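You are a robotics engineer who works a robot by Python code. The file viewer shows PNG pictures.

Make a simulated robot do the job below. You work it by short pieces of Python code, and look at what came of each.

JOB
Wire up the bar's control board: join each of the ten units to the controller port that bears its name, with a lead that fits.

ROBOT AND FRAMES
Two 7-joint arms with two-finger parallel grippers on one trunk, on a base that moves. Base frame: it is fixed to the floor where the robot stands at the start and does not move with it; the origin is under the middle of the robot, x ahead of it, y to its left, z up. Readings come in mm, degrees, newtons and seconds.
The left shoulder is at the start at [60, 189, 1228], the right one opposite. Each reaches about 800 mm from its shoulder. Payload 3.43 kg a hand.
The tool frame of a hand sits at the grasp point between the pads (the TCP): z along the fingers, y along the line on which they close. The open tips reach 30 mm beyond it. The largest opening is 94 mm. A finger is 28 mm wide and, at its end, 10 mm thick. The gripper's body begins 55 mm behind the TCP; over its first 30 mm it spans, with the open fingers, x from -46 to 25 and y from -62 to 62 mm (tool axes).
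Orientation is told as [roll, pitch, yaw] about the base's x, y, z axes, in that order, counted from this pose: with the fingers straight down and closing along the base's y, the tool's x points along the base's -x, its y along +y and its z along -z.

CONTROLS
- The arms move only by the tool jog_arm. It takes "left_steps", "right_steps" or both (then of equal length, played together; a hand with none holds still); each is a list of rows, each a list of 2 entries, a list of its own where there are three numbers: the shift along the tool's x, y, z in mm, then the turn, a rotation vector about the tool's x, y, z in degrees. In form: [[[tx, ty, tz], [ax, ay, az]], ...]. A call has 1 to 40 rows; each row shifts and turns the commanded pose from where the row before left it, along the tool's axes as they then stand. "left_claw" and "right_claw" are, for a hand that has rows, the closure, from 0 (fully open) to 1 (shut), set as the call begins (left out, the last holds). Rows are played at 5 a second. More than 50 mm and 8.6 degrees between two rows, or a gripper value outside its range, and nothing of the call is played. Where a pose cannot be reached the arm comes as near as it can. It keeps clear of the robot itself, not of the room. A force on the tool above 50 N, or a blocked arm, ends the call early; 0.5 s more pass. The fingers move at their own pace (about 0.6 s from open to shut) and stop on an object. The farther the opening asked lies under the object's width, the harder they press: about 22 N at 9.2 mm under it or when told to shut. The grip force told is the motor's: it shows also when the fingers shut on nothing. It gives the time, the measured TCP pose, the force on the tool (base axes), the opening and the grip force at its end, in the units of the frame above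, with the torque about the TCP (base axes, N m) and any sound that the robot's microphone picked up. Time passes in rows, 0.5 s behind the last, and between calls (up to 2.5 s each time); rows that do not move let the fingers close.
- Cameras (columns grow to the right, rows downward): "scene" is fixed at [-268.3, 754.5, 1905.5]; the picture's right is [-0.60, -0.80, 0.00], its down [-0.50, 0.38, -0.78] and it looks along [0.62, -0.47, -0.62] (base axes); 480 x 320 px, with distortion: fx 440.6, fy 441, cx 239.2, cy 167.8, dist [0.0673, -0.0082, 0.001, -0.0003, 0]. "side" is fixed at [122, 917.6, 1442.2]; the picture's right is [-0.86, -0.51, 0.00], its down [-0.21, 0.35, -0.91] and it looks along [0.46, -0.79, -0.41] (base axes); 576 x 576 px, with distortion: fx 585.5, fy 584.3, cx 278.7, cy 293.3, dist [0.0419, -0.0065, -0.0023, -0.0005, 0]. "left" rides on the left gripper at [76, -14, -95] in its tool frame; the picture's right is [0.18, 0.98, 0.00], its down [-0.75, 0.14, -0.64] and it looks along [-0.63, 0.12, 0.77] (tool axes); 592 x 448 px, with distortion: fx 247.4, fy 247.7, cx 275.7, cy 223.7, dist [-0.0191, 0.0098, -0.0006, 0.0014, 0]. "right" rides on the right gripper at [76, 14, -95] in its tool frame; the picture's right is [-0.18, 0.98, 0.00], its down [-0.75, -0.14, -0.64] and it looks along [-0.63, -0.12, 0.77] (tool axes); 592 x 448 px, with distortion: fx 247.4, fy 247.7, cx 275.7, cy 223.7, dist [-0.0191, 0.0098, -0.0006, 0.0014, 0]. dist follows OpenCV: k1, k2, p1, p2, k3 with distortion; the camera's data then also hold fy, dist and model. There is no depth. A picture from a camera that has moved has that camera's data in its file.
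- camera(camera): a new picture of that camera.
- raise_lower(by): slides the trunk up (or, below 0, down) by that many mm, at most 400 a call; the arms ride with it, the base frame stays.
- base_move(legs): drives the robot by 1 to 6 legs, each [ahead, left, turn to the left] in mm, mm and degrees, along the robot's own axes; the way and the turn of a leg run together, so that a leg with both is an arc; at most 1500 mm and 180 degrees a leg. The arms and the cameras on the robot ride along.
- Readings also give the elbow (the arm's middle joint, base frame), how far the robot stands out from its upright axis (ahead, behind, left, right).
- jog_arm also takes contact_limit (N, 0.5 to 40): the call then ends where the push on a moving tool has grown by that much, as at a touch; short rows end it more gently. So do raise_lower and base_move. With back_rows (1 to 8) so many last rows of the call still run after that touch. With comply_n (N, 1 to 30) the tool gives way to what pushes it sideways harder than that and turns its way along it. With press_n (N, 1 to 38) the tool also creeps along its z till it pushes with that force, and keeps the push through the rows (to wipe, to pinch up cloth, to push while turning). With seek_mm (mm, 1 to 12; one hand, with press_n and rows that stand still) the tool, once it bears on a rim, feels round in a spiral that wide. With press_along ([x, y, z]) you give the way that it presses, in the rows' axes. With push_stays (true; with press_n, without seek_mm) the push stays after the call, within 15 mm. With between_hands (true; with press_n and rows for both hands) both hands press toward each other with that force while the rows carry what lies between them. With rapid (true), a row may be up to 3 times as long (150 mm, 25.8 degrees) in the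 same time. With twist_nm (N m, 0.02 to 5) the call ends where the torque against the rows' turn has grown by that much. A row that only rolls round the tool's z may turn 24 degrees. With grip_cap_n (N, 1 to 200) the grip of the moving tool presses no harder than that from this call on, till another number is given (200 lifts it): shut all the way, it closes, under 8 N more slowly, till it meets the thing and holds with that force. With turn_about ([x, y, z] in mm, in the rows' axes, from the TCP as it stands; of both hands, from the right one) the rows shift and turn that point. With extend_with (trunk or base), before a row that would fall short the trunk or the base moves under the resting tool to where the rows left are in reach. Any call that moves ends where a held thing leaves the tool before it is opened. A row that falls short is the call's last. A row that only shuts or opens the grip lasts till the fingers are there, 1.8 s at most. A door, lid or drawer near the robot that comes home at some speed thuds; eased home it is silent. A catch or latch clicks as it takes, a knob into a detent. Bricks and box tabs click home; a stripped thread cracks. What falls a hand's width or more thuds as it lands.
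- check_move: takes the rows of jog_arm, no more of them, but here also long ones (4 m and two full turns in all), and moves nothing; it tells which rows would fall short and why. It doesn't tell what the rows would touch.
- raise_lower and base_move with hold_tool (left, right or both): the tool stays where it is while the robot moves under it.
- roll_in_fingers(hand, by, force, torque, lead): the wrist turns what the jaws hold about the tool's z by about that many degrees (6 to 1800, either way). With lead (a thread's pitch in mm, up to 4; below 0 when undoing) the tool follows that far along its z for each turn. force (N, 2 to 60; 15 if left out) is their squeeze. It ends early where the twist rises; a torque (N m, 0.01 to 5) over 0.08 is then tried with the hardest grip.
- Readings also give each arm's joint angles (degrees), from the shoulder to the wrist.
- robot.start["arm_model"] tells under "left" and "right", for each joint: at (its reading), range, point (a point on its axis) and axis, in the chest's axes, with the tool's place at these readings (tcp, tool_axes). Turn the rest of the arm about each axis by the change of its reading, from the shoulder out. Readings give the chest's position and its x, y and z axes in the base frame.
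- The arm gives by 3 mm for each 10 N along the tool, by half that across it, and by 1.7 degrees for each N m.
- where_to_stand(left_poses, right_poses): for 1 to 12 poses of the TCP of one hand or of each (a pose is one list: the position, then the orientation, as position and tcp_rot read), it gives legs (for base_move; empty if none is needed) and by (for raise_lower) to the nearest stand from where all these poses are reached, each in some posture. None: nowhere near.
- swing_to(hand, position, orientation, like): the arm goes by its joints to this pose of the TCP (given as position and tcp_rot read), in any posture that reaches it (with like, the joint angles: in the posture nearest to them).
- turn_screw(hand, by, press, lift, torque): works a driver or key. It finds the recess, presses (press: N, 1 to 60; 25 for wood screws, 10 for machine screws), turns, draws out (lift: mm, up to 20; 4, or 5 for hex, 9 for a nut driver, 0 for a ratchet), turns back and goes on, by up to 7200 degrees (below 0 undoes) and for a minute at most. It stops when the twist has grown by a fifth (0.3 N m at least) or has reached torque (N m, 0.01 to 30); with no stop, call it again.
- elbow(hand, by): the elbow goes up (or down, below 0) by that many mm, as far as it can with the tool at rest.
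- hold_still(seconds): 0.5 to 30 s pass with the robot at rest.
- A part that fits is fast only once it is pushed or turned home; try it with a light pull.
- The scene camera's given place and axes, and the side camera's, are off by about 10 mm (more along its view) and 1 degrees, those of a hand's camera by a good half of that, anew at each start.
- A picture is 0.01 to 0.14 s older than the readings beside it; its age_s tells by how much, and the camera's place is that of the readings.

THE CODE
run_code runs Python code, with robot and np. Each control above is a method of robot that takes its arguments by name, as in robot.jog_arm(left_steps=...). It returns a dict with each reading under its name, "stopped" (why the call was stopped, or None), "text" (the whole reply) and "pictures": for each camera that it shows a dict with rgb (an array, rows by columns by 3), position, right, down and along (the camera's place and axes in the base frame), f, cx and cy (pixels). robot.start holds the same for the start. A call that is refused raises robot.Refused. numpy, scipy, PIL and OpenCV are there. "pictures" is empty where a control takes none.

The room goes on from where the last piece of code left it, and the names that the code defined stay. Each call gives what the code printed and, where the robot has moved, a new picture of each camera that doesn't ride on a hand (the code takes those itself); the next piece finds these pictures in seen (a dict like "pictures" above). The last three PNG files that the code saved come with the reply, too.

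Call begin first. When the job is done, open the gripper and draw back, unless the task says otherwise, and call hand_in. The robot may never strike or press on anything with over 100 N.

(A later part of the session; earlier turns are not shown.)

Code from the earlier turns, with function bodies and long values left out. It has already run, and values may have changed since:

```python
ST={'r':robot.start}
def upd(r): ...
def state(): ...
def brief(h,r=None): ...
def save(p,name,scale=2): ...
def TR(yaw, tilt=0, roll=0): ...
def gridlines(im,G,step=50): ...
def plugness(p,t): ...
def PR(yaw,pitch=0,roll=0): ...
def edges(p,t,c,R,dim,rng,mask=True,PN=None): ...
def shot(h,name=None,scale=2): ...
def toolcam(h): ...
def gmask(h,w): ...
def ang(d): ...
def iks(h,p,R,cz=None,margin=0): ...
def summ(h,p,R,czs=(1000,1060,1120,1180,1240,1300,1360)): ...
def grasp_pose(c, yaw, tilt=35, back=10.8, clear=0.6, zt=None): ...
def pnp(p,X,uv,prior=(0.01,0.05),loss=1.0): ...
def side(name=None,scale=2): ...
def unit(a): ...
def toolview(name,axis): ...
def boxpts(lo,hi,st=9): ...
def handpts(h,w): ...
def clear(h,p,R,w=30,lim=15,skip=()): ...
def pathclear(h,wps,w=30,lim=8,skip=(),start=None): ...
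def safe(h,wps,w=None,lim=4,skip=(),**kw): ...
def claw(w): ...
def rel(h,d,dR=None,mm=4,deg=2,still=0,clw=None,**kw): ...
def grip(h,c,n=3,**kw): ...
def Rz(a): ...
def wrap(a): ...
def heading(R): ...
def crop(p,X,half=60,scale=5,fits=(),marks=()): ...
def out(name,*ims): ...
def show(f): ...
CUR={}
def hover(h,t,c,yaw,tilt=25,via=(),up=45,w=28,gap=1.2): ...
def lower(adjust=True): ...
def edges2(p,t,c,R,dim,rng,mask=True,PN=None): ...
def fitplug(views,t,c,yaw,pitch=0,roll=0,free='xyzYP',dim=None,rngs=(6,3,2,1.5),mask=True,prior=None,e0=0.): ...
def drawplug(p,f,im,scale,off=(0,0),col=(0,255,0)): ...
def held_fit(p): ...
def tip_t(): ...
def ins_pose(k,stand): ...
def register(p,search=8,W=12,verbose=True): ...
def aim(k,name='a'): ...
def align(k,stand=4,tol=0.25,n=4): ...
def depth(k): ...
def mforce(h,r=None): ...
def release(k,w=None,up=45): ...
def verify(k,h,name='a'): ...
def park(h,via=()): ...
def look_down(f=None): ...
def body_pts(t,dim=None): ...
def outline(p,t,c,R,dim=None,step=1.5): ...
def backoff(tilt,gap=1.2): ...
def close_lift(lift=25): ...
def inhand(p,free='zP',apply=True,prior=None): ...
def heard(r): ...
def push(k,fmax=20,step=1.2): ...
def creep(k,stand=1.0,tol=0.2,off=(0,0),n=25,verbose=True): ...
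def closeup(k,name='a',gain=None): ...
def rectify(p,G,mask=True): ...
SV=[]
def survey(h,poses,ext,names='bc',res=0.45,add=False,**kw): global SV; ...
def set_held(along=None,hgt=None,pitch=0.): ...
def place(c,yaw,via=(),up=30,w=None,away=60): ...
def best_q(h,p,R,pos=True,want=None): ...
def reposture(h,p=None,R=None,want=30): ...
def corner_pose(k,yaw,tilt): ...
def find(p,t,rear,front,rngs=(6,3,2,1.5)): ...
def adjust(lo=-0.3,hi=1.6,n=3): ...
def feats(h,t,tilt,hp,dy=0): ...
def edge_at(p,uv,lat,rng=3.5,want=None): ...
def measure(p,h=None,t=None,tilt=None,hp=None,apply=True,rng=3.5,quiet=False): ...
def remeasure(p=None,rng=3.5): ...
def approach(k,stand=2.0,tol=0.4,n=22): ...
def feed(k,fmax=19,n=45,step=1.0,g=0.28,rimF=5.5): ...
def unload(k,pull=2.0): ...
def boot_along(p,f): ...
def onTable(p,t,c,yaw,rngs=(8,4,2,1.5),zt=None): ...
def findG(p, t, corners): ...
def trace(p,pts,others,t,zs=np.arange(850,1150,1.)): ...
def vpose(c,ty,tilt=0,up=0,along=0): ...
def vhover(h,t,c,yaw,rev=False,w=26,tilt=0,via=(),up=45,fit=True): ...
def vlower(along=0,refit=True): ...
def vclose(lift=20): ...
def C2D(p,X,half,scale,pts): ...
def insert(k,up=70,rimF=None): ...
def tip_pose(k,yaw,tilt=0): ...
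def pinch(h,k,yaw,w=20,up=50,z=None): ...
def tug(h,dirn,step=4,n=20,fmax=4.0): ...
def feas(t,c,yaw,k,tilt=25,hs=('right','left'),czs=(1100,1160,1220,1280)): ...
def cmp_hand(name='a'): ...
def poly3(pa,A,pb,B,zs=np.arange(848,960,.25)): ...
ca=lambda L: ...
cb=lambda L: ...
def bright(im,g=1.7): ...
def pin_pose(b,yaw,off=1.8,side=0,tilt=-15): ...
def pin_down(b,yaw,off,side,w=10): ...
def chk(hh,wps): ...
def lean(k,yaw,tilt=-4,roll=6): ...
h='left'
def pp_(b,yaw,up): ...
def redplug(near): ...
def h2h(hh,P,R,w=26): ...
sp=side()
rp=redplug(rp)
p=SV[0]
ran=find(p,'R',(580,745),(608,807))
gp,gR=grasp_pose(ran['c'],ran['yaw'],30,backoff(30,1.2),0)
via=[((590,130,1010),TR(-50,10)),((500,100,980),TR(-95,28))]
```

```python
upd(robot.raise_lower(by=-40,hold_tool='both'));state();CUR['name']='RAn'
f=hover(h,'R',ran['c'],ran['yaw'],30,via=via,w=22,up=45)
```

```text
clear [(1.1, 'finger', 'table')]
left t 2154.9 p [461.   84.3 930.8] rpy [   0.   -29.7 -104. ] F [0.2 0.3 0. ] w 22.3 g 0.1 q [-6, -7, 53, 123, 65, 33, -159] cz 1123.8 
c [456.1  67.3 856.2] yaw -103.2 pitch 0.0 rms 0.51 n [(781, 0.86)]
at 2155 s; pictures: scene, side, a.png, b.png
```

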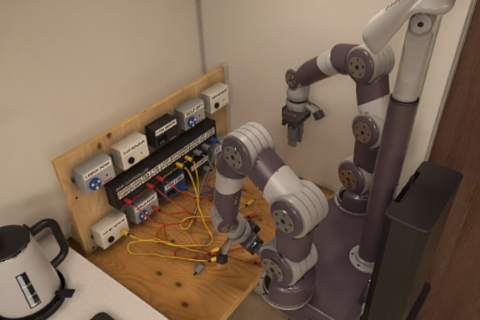

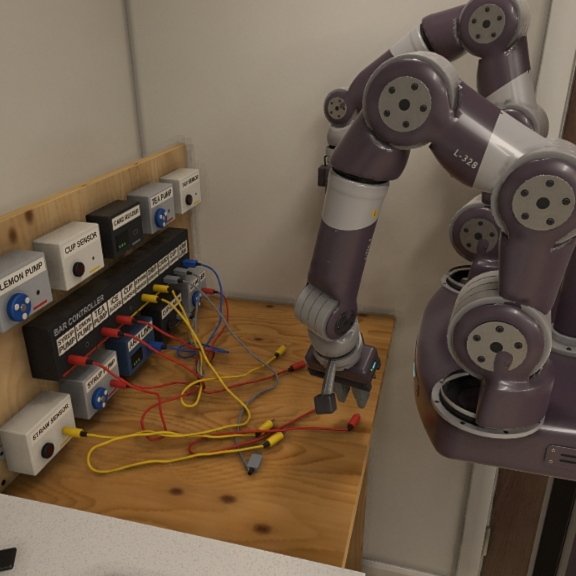

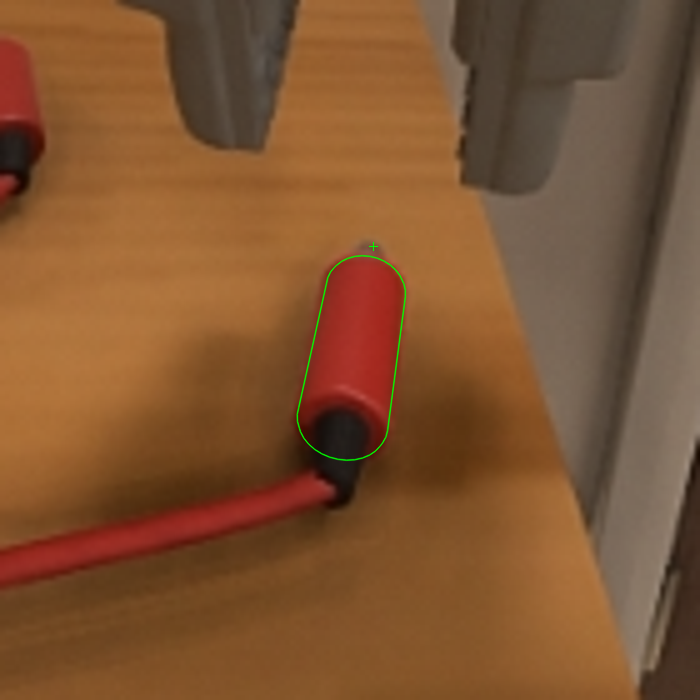

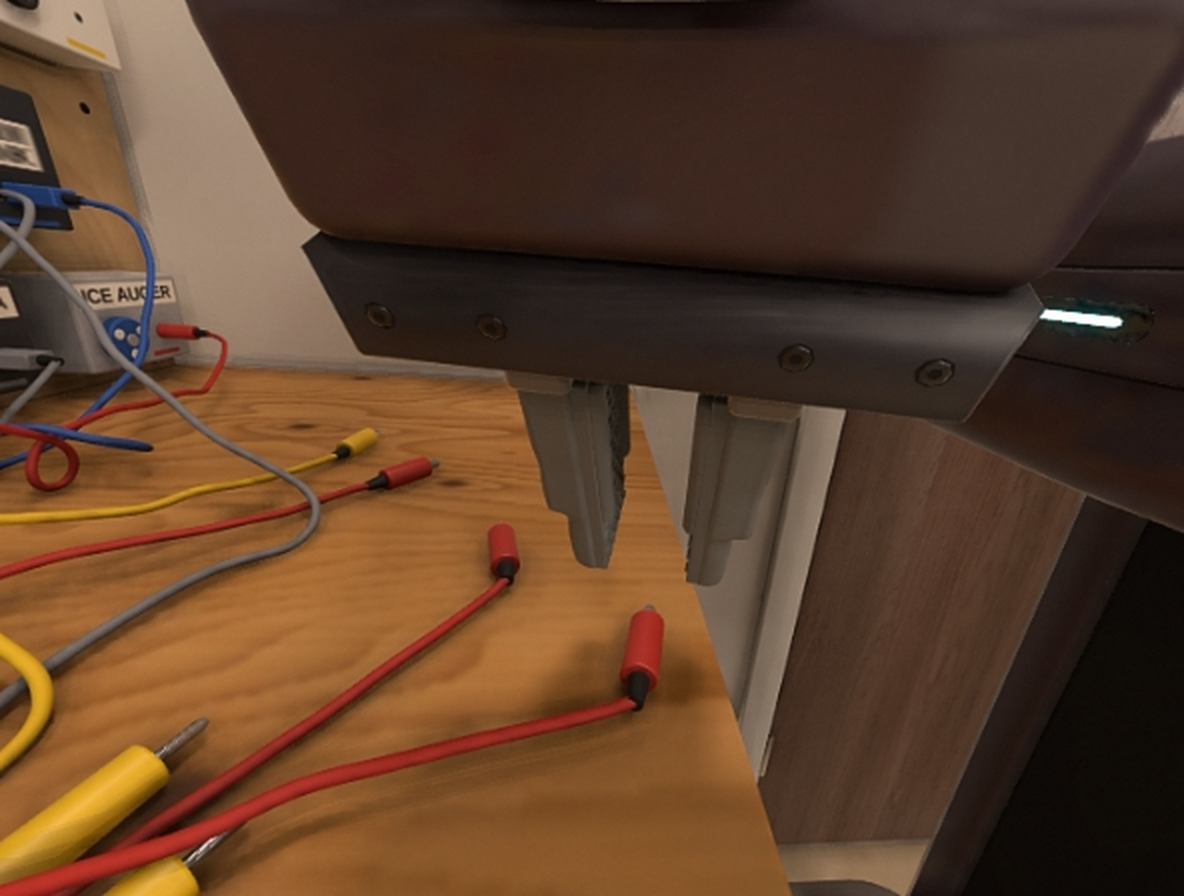

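```python
lower();adjust();close_lift(25)
```

```text
16 up c [455.5  65.7 856.2] yaw -103.3 pitch 0.0 rms 0.48 n [(782, 0.83)]
left t 2160.5 p [460.1  79.  883.7] rpy [   0.2  -30.1 -103.2] F [ 1.5 -0.1 -0.2] w 21.9 g 0.1 q [-7, -5, 67, 112, 75, 31, -169] cz 1123.8 STOP: stopped in row 7 (left hand): the force on the tool changed by as much as was asked; the commanded pose now lies on the row's line, as far along as the tool got
corner z 0.3
c [456.1  67.5 857.5] yaw -102.0 pitch 0.0 rms 0.55 n [(783, 0.78)]
plug middle from corner: along 10.6 (want 11.6) side -1.6 up 7.0 yaw diff 1.1
corner z -0.5
c [456.2  67.4 856.7] yaw -102.9 pitch 0.0 rms 0.55 n [(784, 0.76)]
plug middle from corner: along 12.0 (want 11.6) side -0.3 up 7.0 yaw diff 0.2
left t 2166.7 p [459.   81.2 882.9] rpy [   0.1  -30.  -103.2] F [ 0.6  1.5 -0.6] w 11.6 g 22.0 q [-7, -5, 67, 112, 74, 31, -169] cz 1123.8 
left t 2169.3 p [460.7  81.8 907.5] rpy [   0.1  -30.  -103.2] F [-0.4  0.1 -0.1] w 11.6 g 22.1 q [-7, -7, 61, 117, 70, 32, -164] cz 1123.8
at 2169 s; pictures: scene, side, a.png, b.png
```

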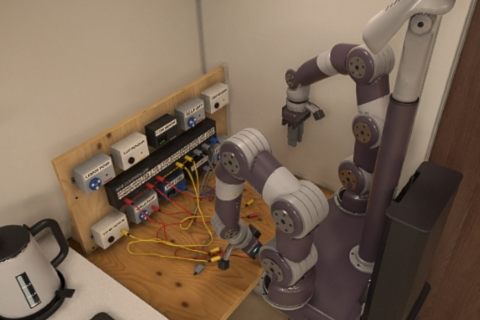

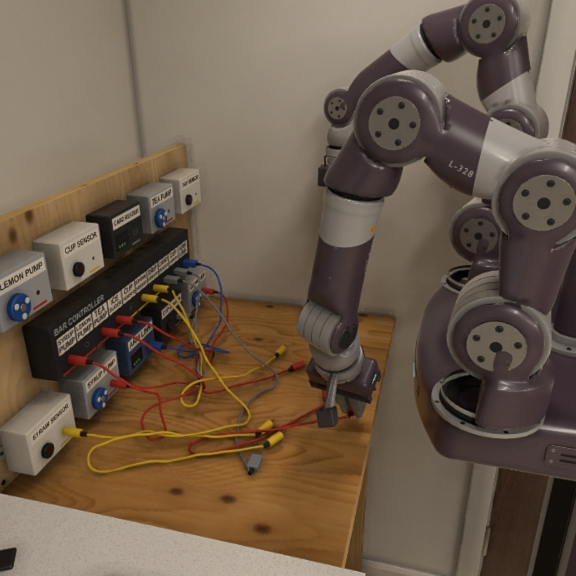

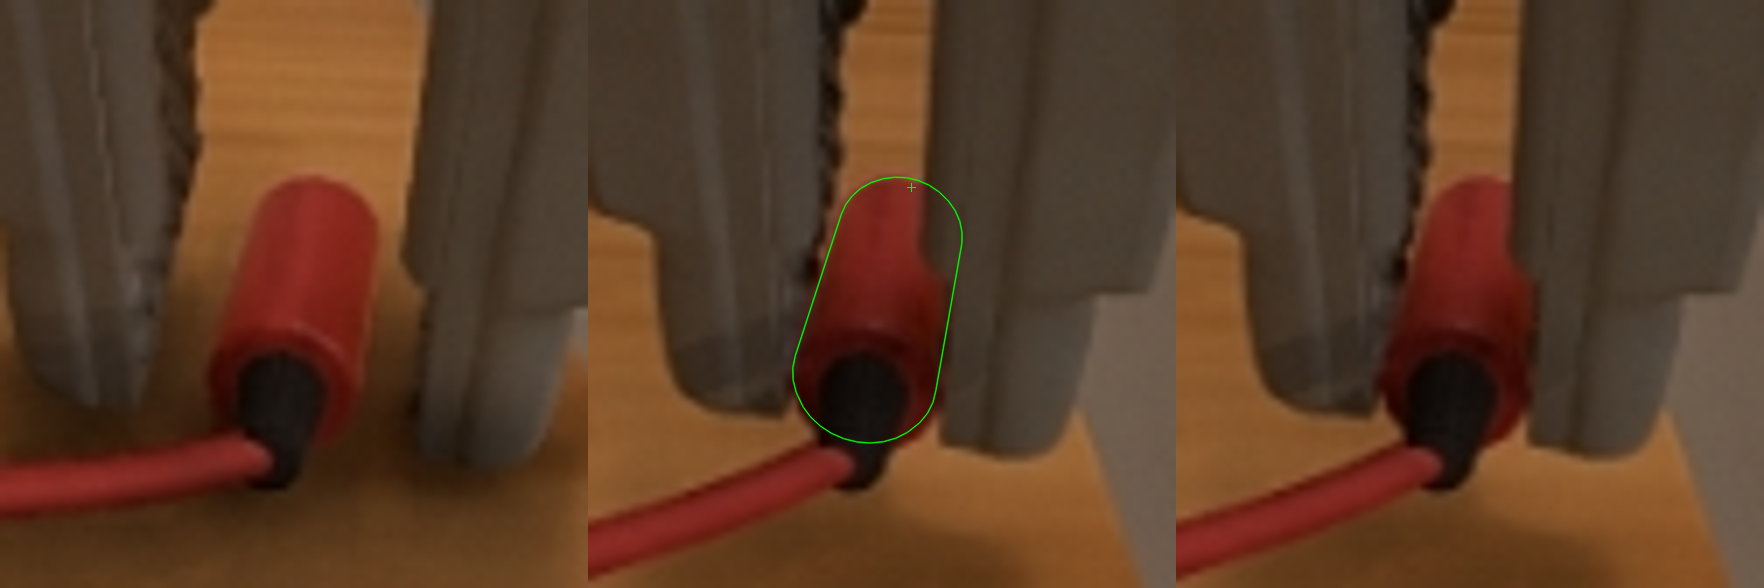

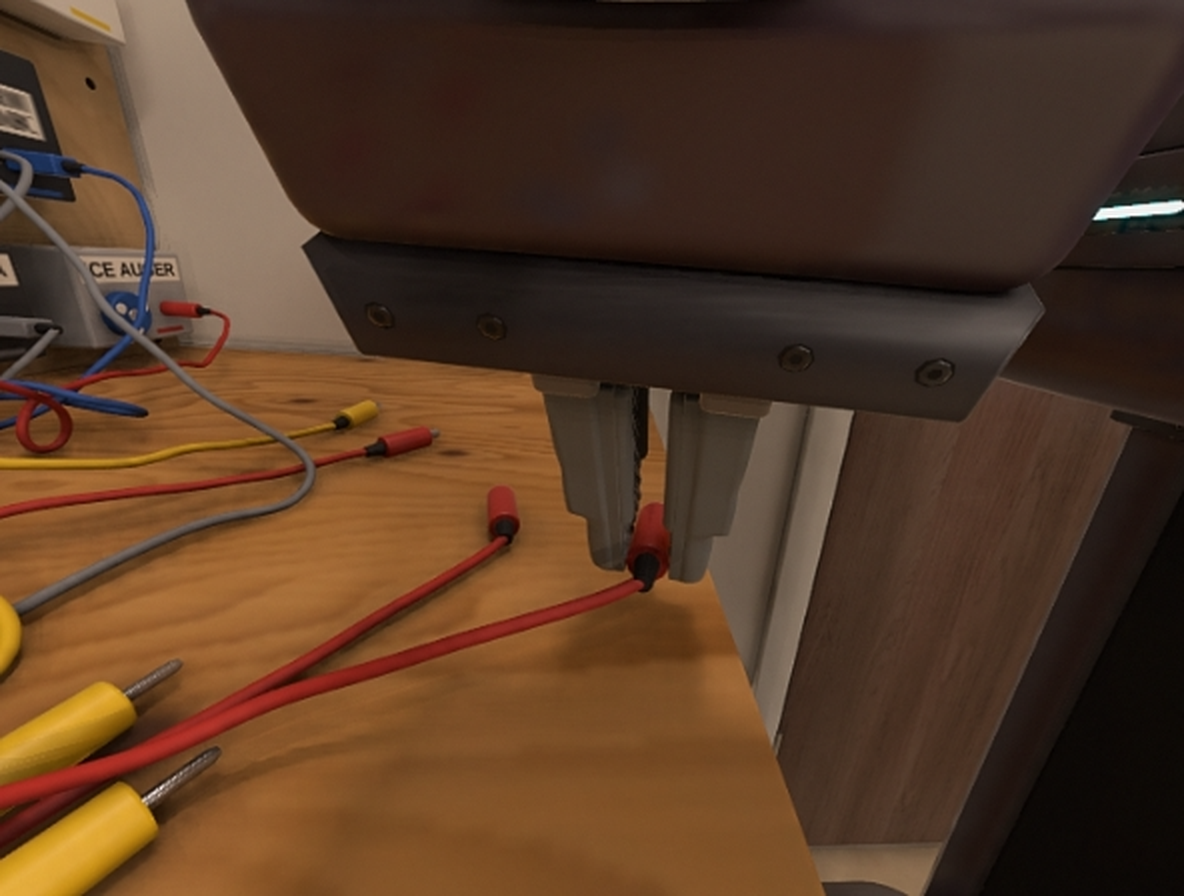

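```python
k='c1';ip,iR=ins_pose(k,22);rp=np.array([517,3])
for P,y in [((490,75,975),-100),((550,75,1045),-85),((630,100,1085),-55),((720,145,1065),-20)]:
    safe(h,[(P,TR(y,30))],contact_limit=3,quiet=True);state();rp=redplug(rp);print(P,rp,mforce(h).round(1),np.round(ST['r']['left_joint angles']))
    if rp[0]<450: break
sp=side();out('a',crop(sp,[620,150,855],160,3))
```

```text
(490, 75, 975) [515.   3.] [ 0.1 -0.   0.1] [  -7.   -8.   43.  124.   56.   37. -143.]
(550, 75, 1045) [515.   3.] [0.4 0.2 0. ] [  -5.   -5.   27.  122.   50.   41. -119.]
(630, 100, 1085) [515.   3.] [-0.1  0.4  0. ] [ -4.  -2.  20. 118.  45.  33. -87.]
(720, 145, 1065) [514.   3.] [ 0.1  0.1 -0.3] [ -4.  12.  12. 112.  29.  17. -41.]
at 2188 s; pictures: scene, side, a.png
```

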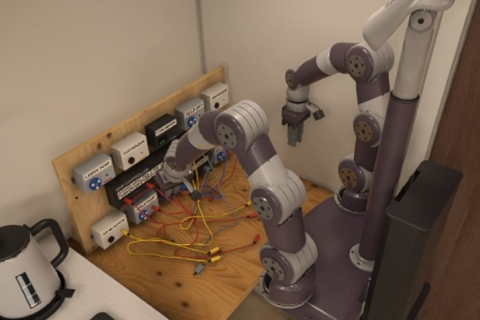

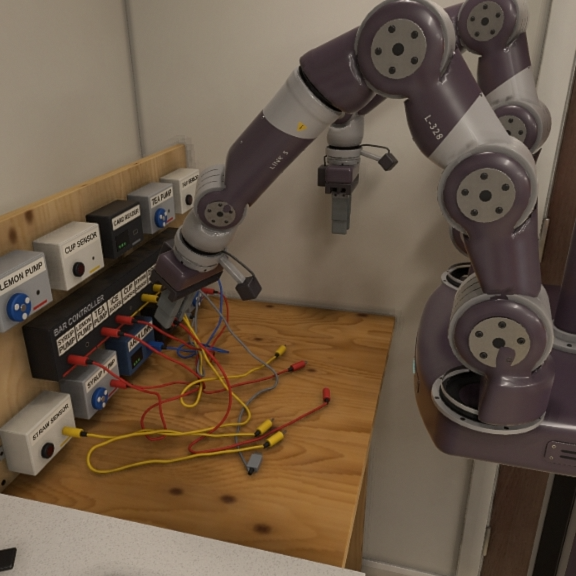

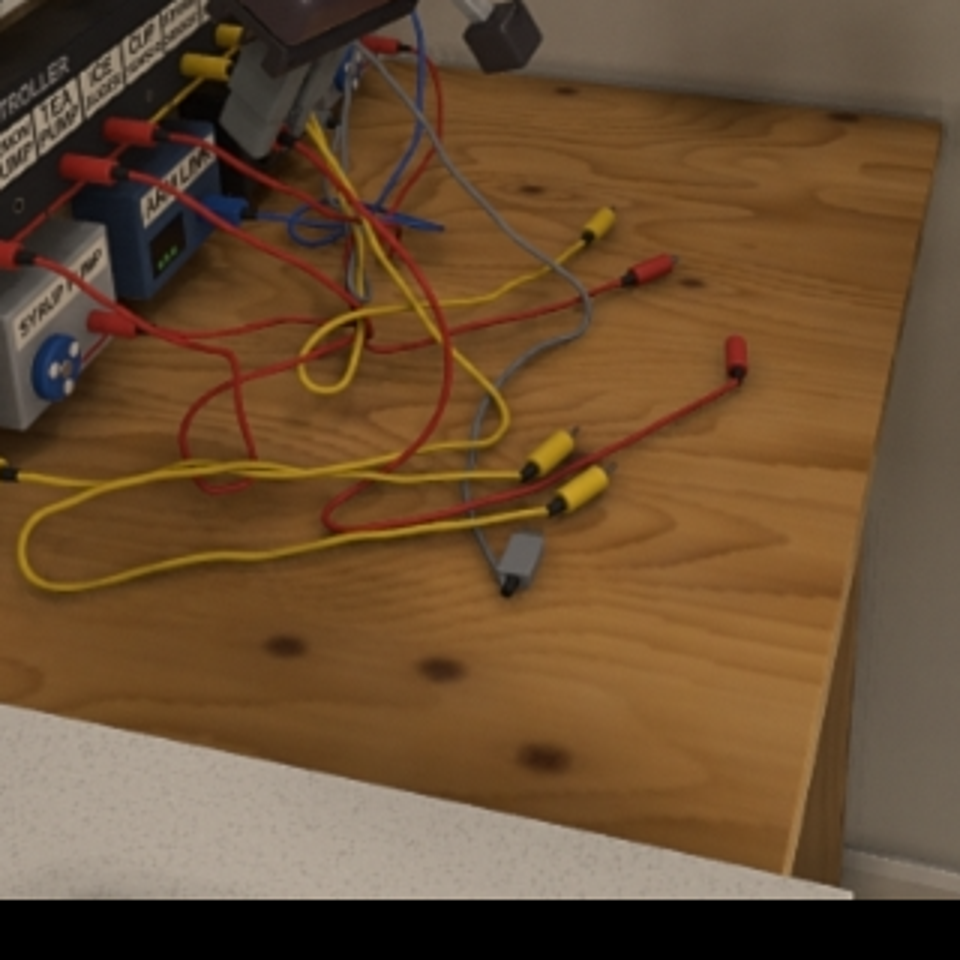

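```python
safe(h,[(ip-[25,0,-10],iR),(ip,iR)],contact_limit=3);state();brief(h);print(mforce(h));aim(k,'c');cmp_hand();save(CUR['pic'],'b')
```

```text
left t 2192.3 p [ 796.8  171.4 1018.6] rpy [ -0.2 -30.2   0.1] F [-0.9 -0.6 -0.5] w 11.6 g 22.0 q [-4, 30, 7, 100, -10, 13, 14] cz 1130.2 
left t 2192.8 p [ 796.4  171.5 1018.8] rpy [ -0.2 -30.2   0.1] F [-0.5  0.  -0.1] w 11.6 g 22.5 q [-4, 30, 7, 100, -10, 13, 14] cz 1130.2 
[-0.14 -0.3   0.19]
register n 66 med 0.10 dtcp [-0.63 -0.89 -0.56] drot [ 0.02  0.01 -0.05]
socket - tip [23.02 -1.76  3.2 ] axis yaw -0.0 pitch 0.1
at 2193 s; pictures: scene, side, c.png, a.png, b.png
```

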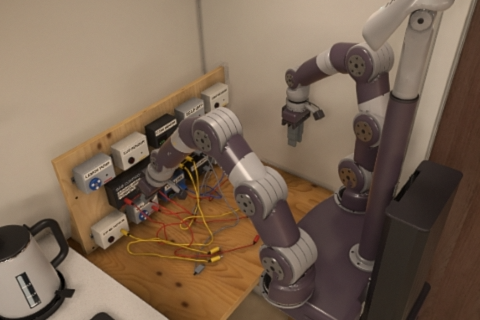

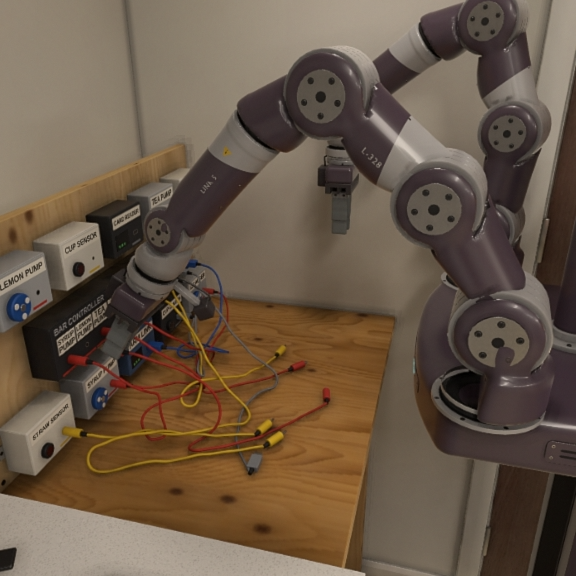

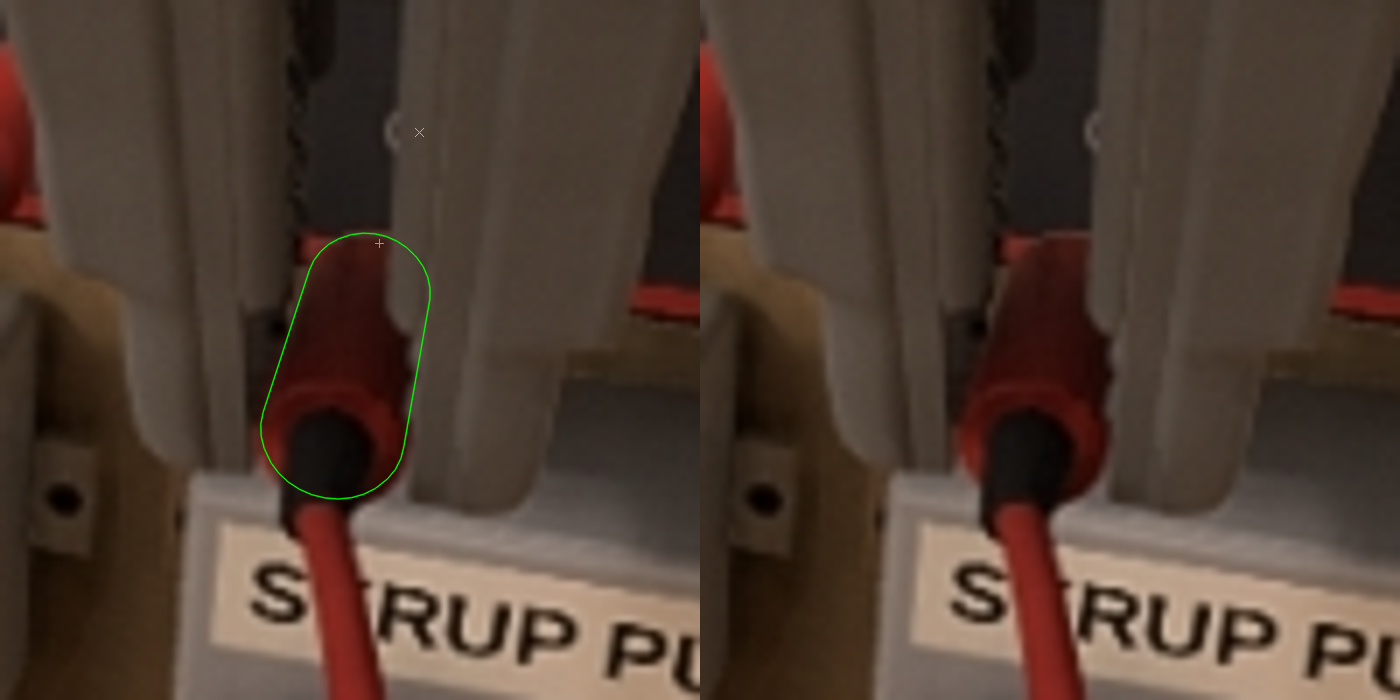

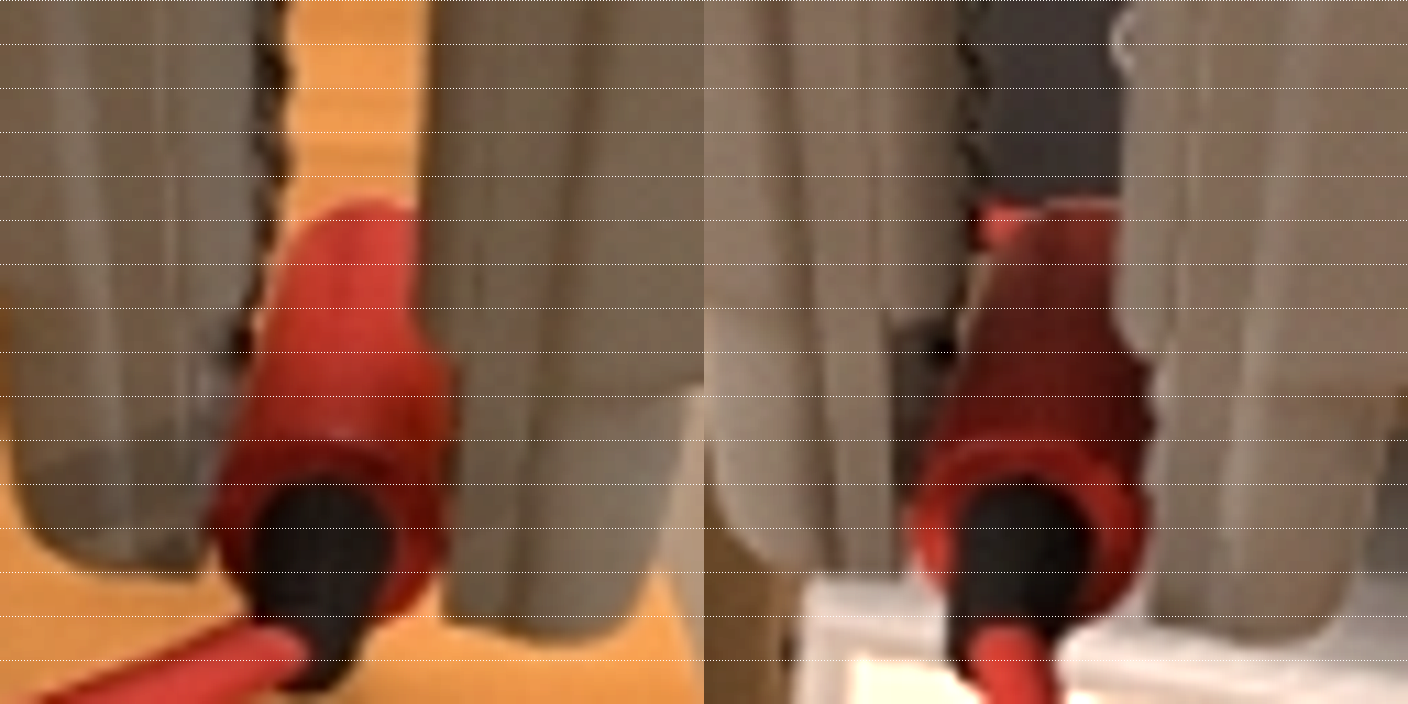

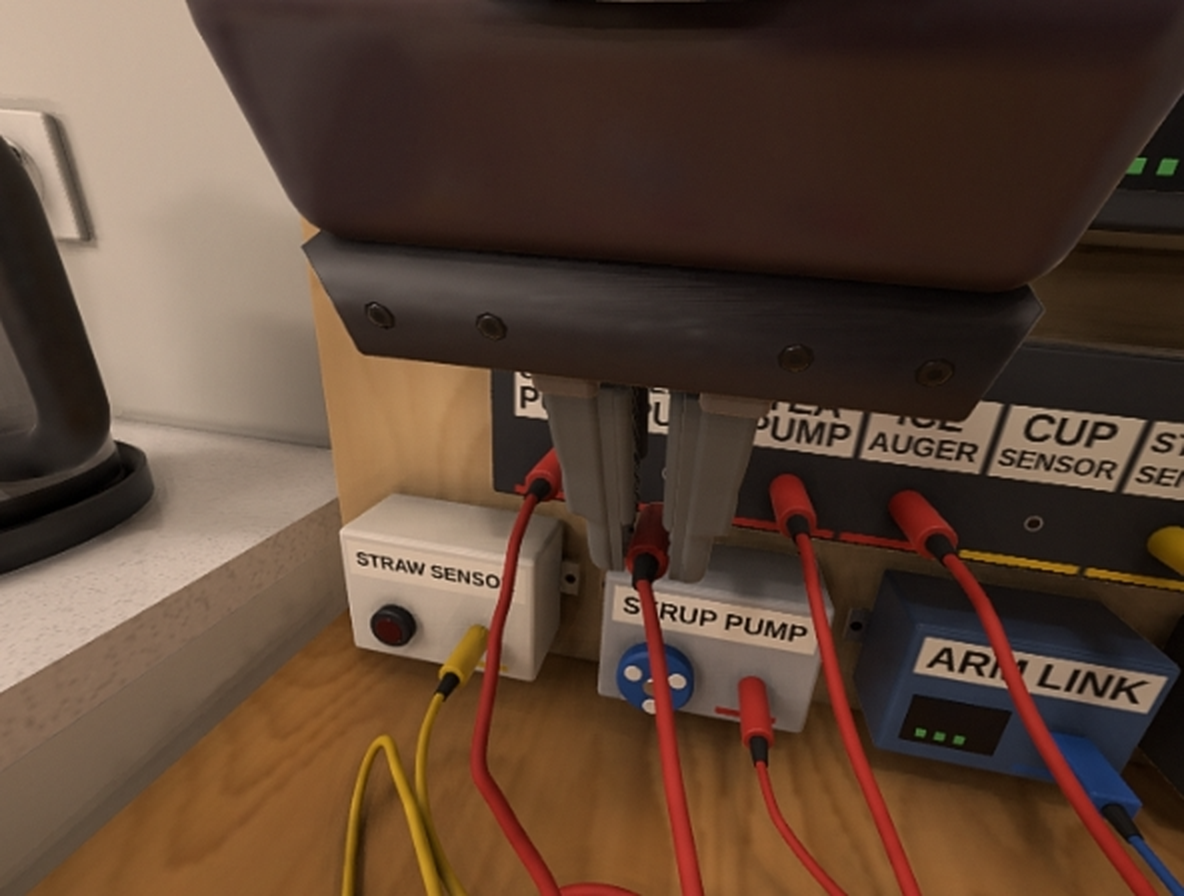

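```python
upd(robot.raise_lower(by=-25,hold_tool='both'));state();brief(h);insert('c1',up=50)
```

```text
left t 2194.5 p [ 796.   171.1 1018.5] rpy [ -0.2 -30.2   0.1] F [-0.2 -0.3 -0.1] w 11.6 g 22.1 q [-4, 27, 11, 97, -9, 15, 13] cz 1119.3 
approach [[23.1, -1.8, 3.2], [11.5, 0.3, -1.0], [6.3, -0.9, 0.5], [4.5, 0.2, 0.5], [2.6, -0.2, 0.6], [1.8, 0.1, 0.5], [2.3, 0.1, -0.6], [1.3, 0.4, -0.5], [1.7, 0.5, -0.5], [2.0, 0.5, 0.5], [2.0, 0.5, 0.5], [1.4, -0.4, 0.0]] rot err 0.2
[0,0,0][-0.7,0.1,-1.1] [0,0,0][-0.8,0.5,-0.2] [0,0,0][-0.4,1.0,0.8] [-1,-1,-1][0.9,0.3,0.4] [-2,-1,-1][1.6,0.3,0.4] [-3,-1,-1][2.6,0.2,0.4] [-3,-1,0][2.7,0.2,0.4] [-5,0,-2][3.4,0.2,0.4] [-6,1,0][4.3,0.2,0.4] [-7,2,0][4.6,0.2,0.4] [-8,1,0][4.9,0.2,0.4] [-9,0,0][5.4,0.2,0.4] [-9,0,0][5.4,0.1,0.4] [-11,-2,0][5.9,0.2,0.4] [-9,0,0][8.3,0.1,0.3] [-8,0,-1][9.0,0.1,0.3]SNAP [-9,1,0][9.0,0.1,0.3] [-9,0,0][9.8,0.1,0.3] [-10,1,0][10.2,0.1,0.3] [-13,0,2][10.3,0.1,0.3] [-16,1,0][10.2,0.1,0.3] [-18,-1,0][10.3,0.1,0.3]
['heard: snap']
snap
left t 2223.6 p [ 829.2  168.3 1022.7] rpy [ -0.1 -29.1   0.1] F [-17.   -0.7   0. ] w 11.6 g 22.0 q [-4, 34, 7, 87, -6, 22, 9] cz 1118.9 
pull test [ 2.7  1.  -0.3] depth [10.25  0.09  0.39] was [10.26  0.11  0.25] []
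left t 2231.7 p [ 828.6  169.6 1022.7] rpy [ -0.1 -30.1   0.1] F [ 0.2 -0.1 -0.5] w 21.8 g 0.1 q [-4, 33, 8, 89, -7, 20, 10] cz 1118.7 
left t 2235.6 p [ 790.2  170.4 1071.9] rpy [ -0.1 -30.2   0.1] F [ 0.   0.  -0.5] w 21.8 g 0.0 q [-5, 22, 8, 97, -6, 23, 10] cz 1119.1 
register n 94 med 0.10 dtcp [-0.37 -0.97 -0.56] drot [-0.01 -0.02 -0.1 ]
seat gap -1.2
at 2236 s; pictures: scene, side, c.png, a.png, b.png
```

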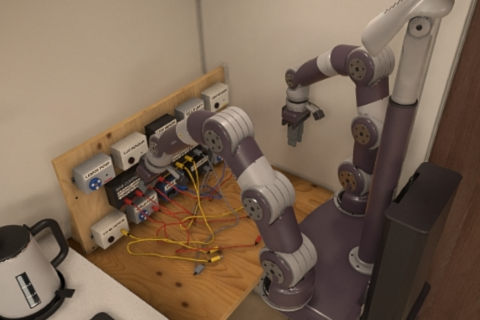

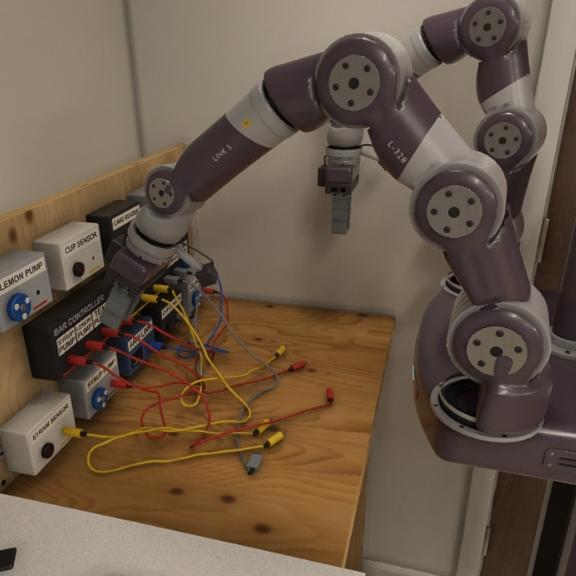

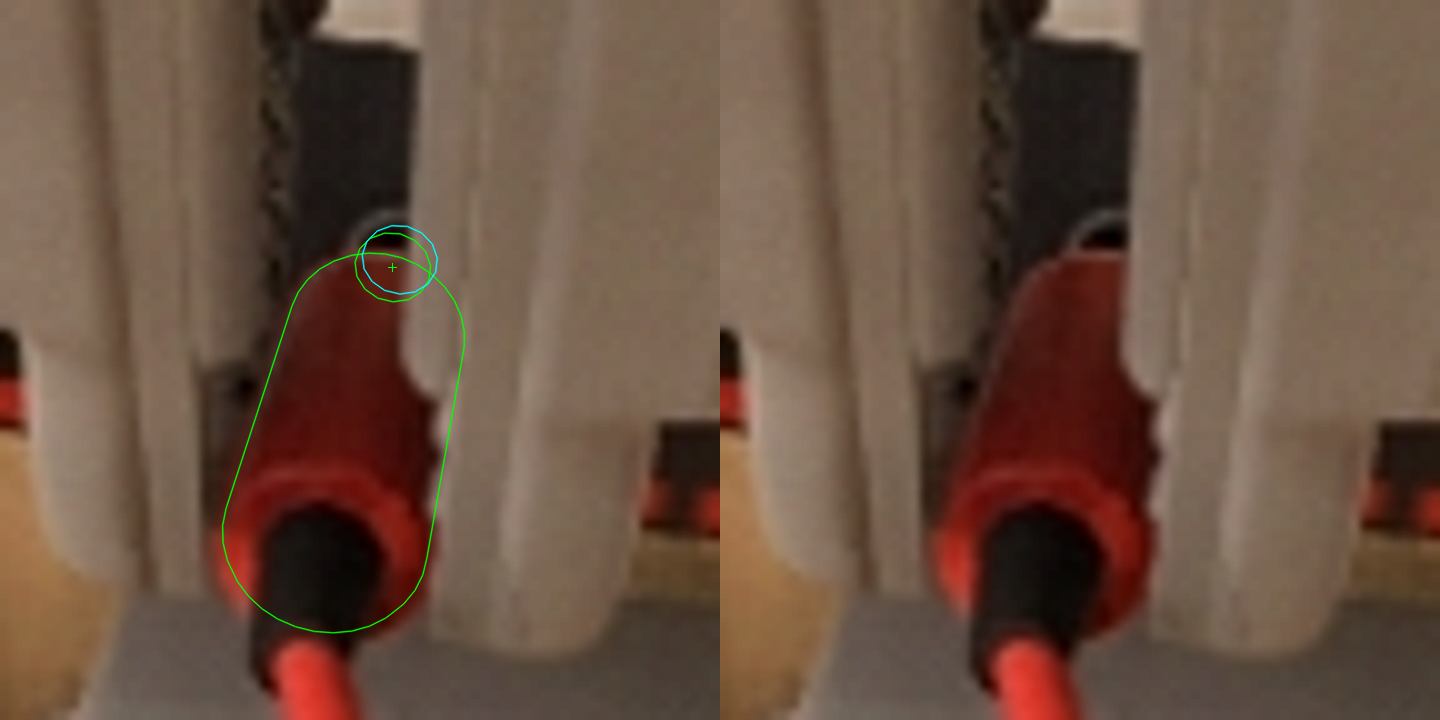

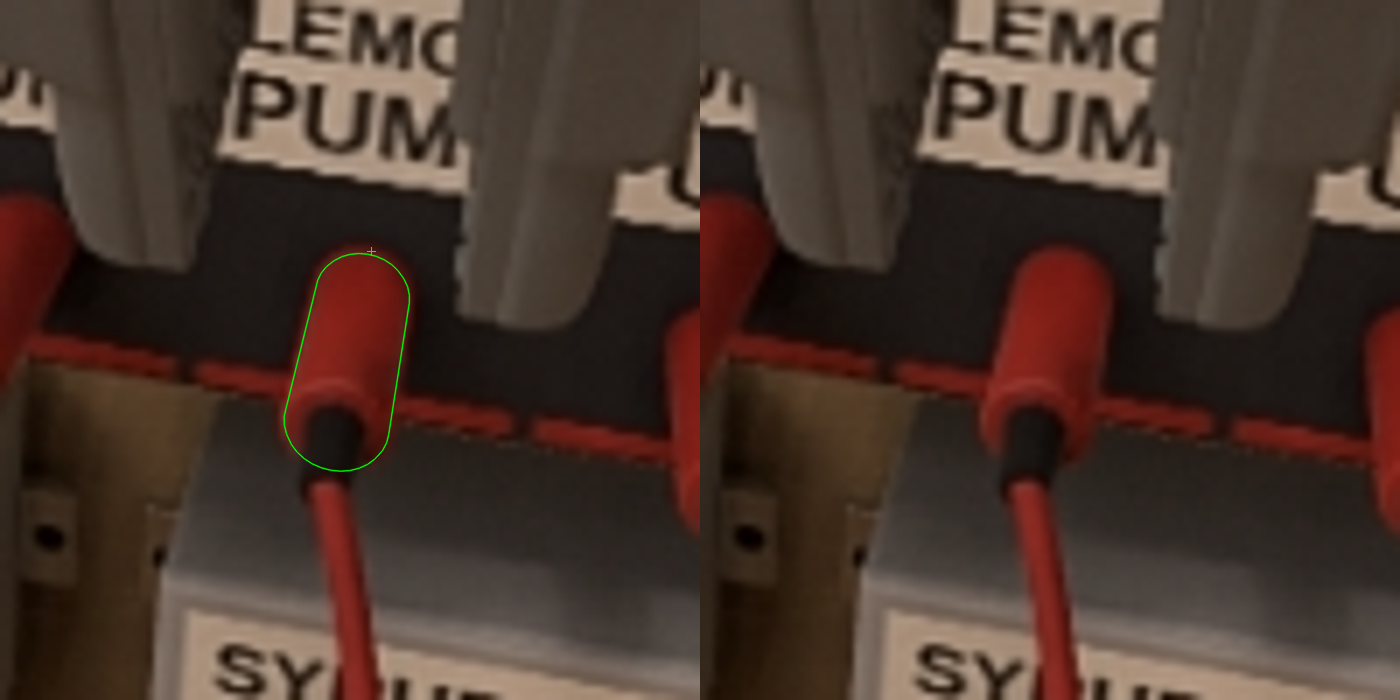

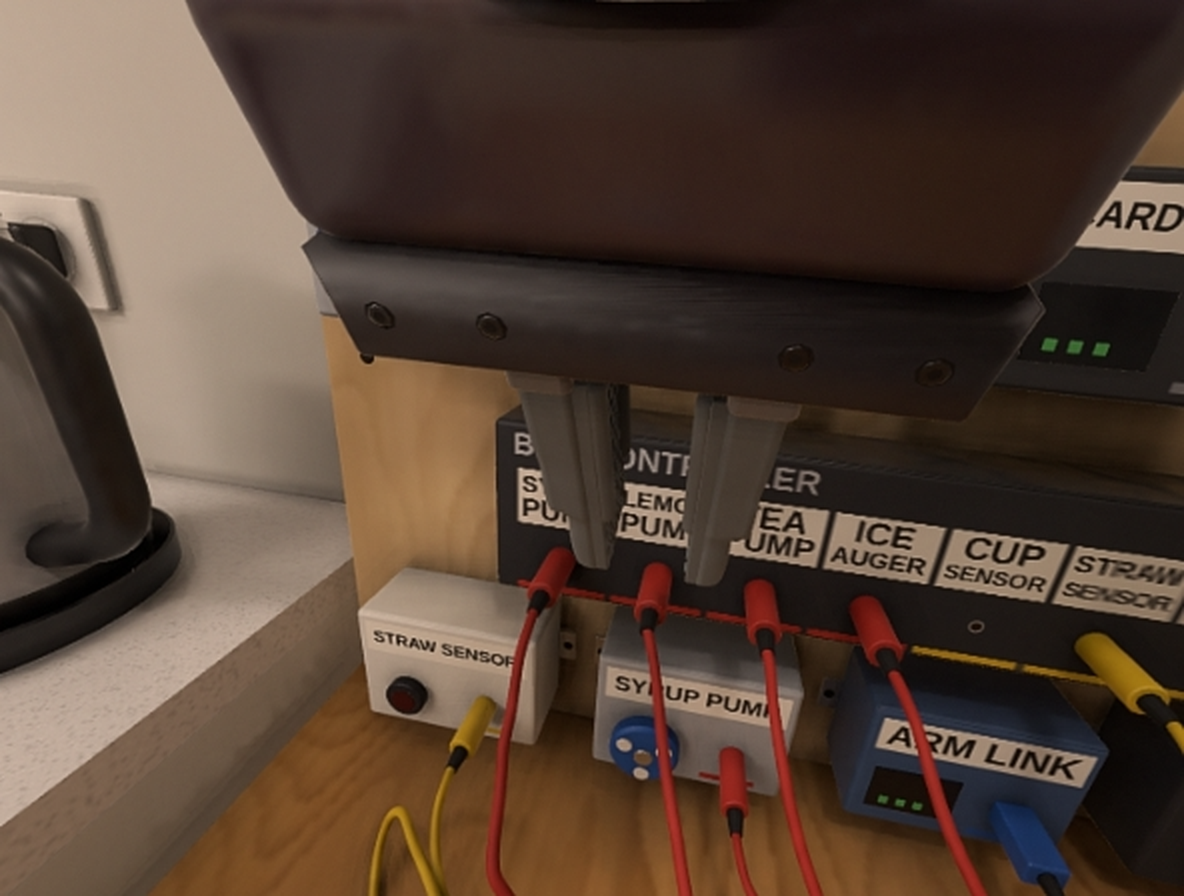

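```python
safe(h,[((730,170,1080),TR(0,20))],quiet=True);upd(robot.raise_lower(by=60,hold_tool='both'))
survey(h,[((690,190,1045),TR(0,5)),((620,150,1000),TR(0,0)),((570,30,1020),TR(0,0))],(430,860,-160,320),names='cb',res=0.45)
```

```text
[824, 825, 826]
left t 2243.9 p [ 570.7   32.1 1020.8] rpy [ 0.2 -0.1 -0.1] F [-0.   0.2 -0.3] w 94.2 g 0.2 q [-31, 18, 17, 114, 0, 32, 31] cz 1177.4
at 2244 s; pictures: scene, side, c.png, b.png, a.png
```

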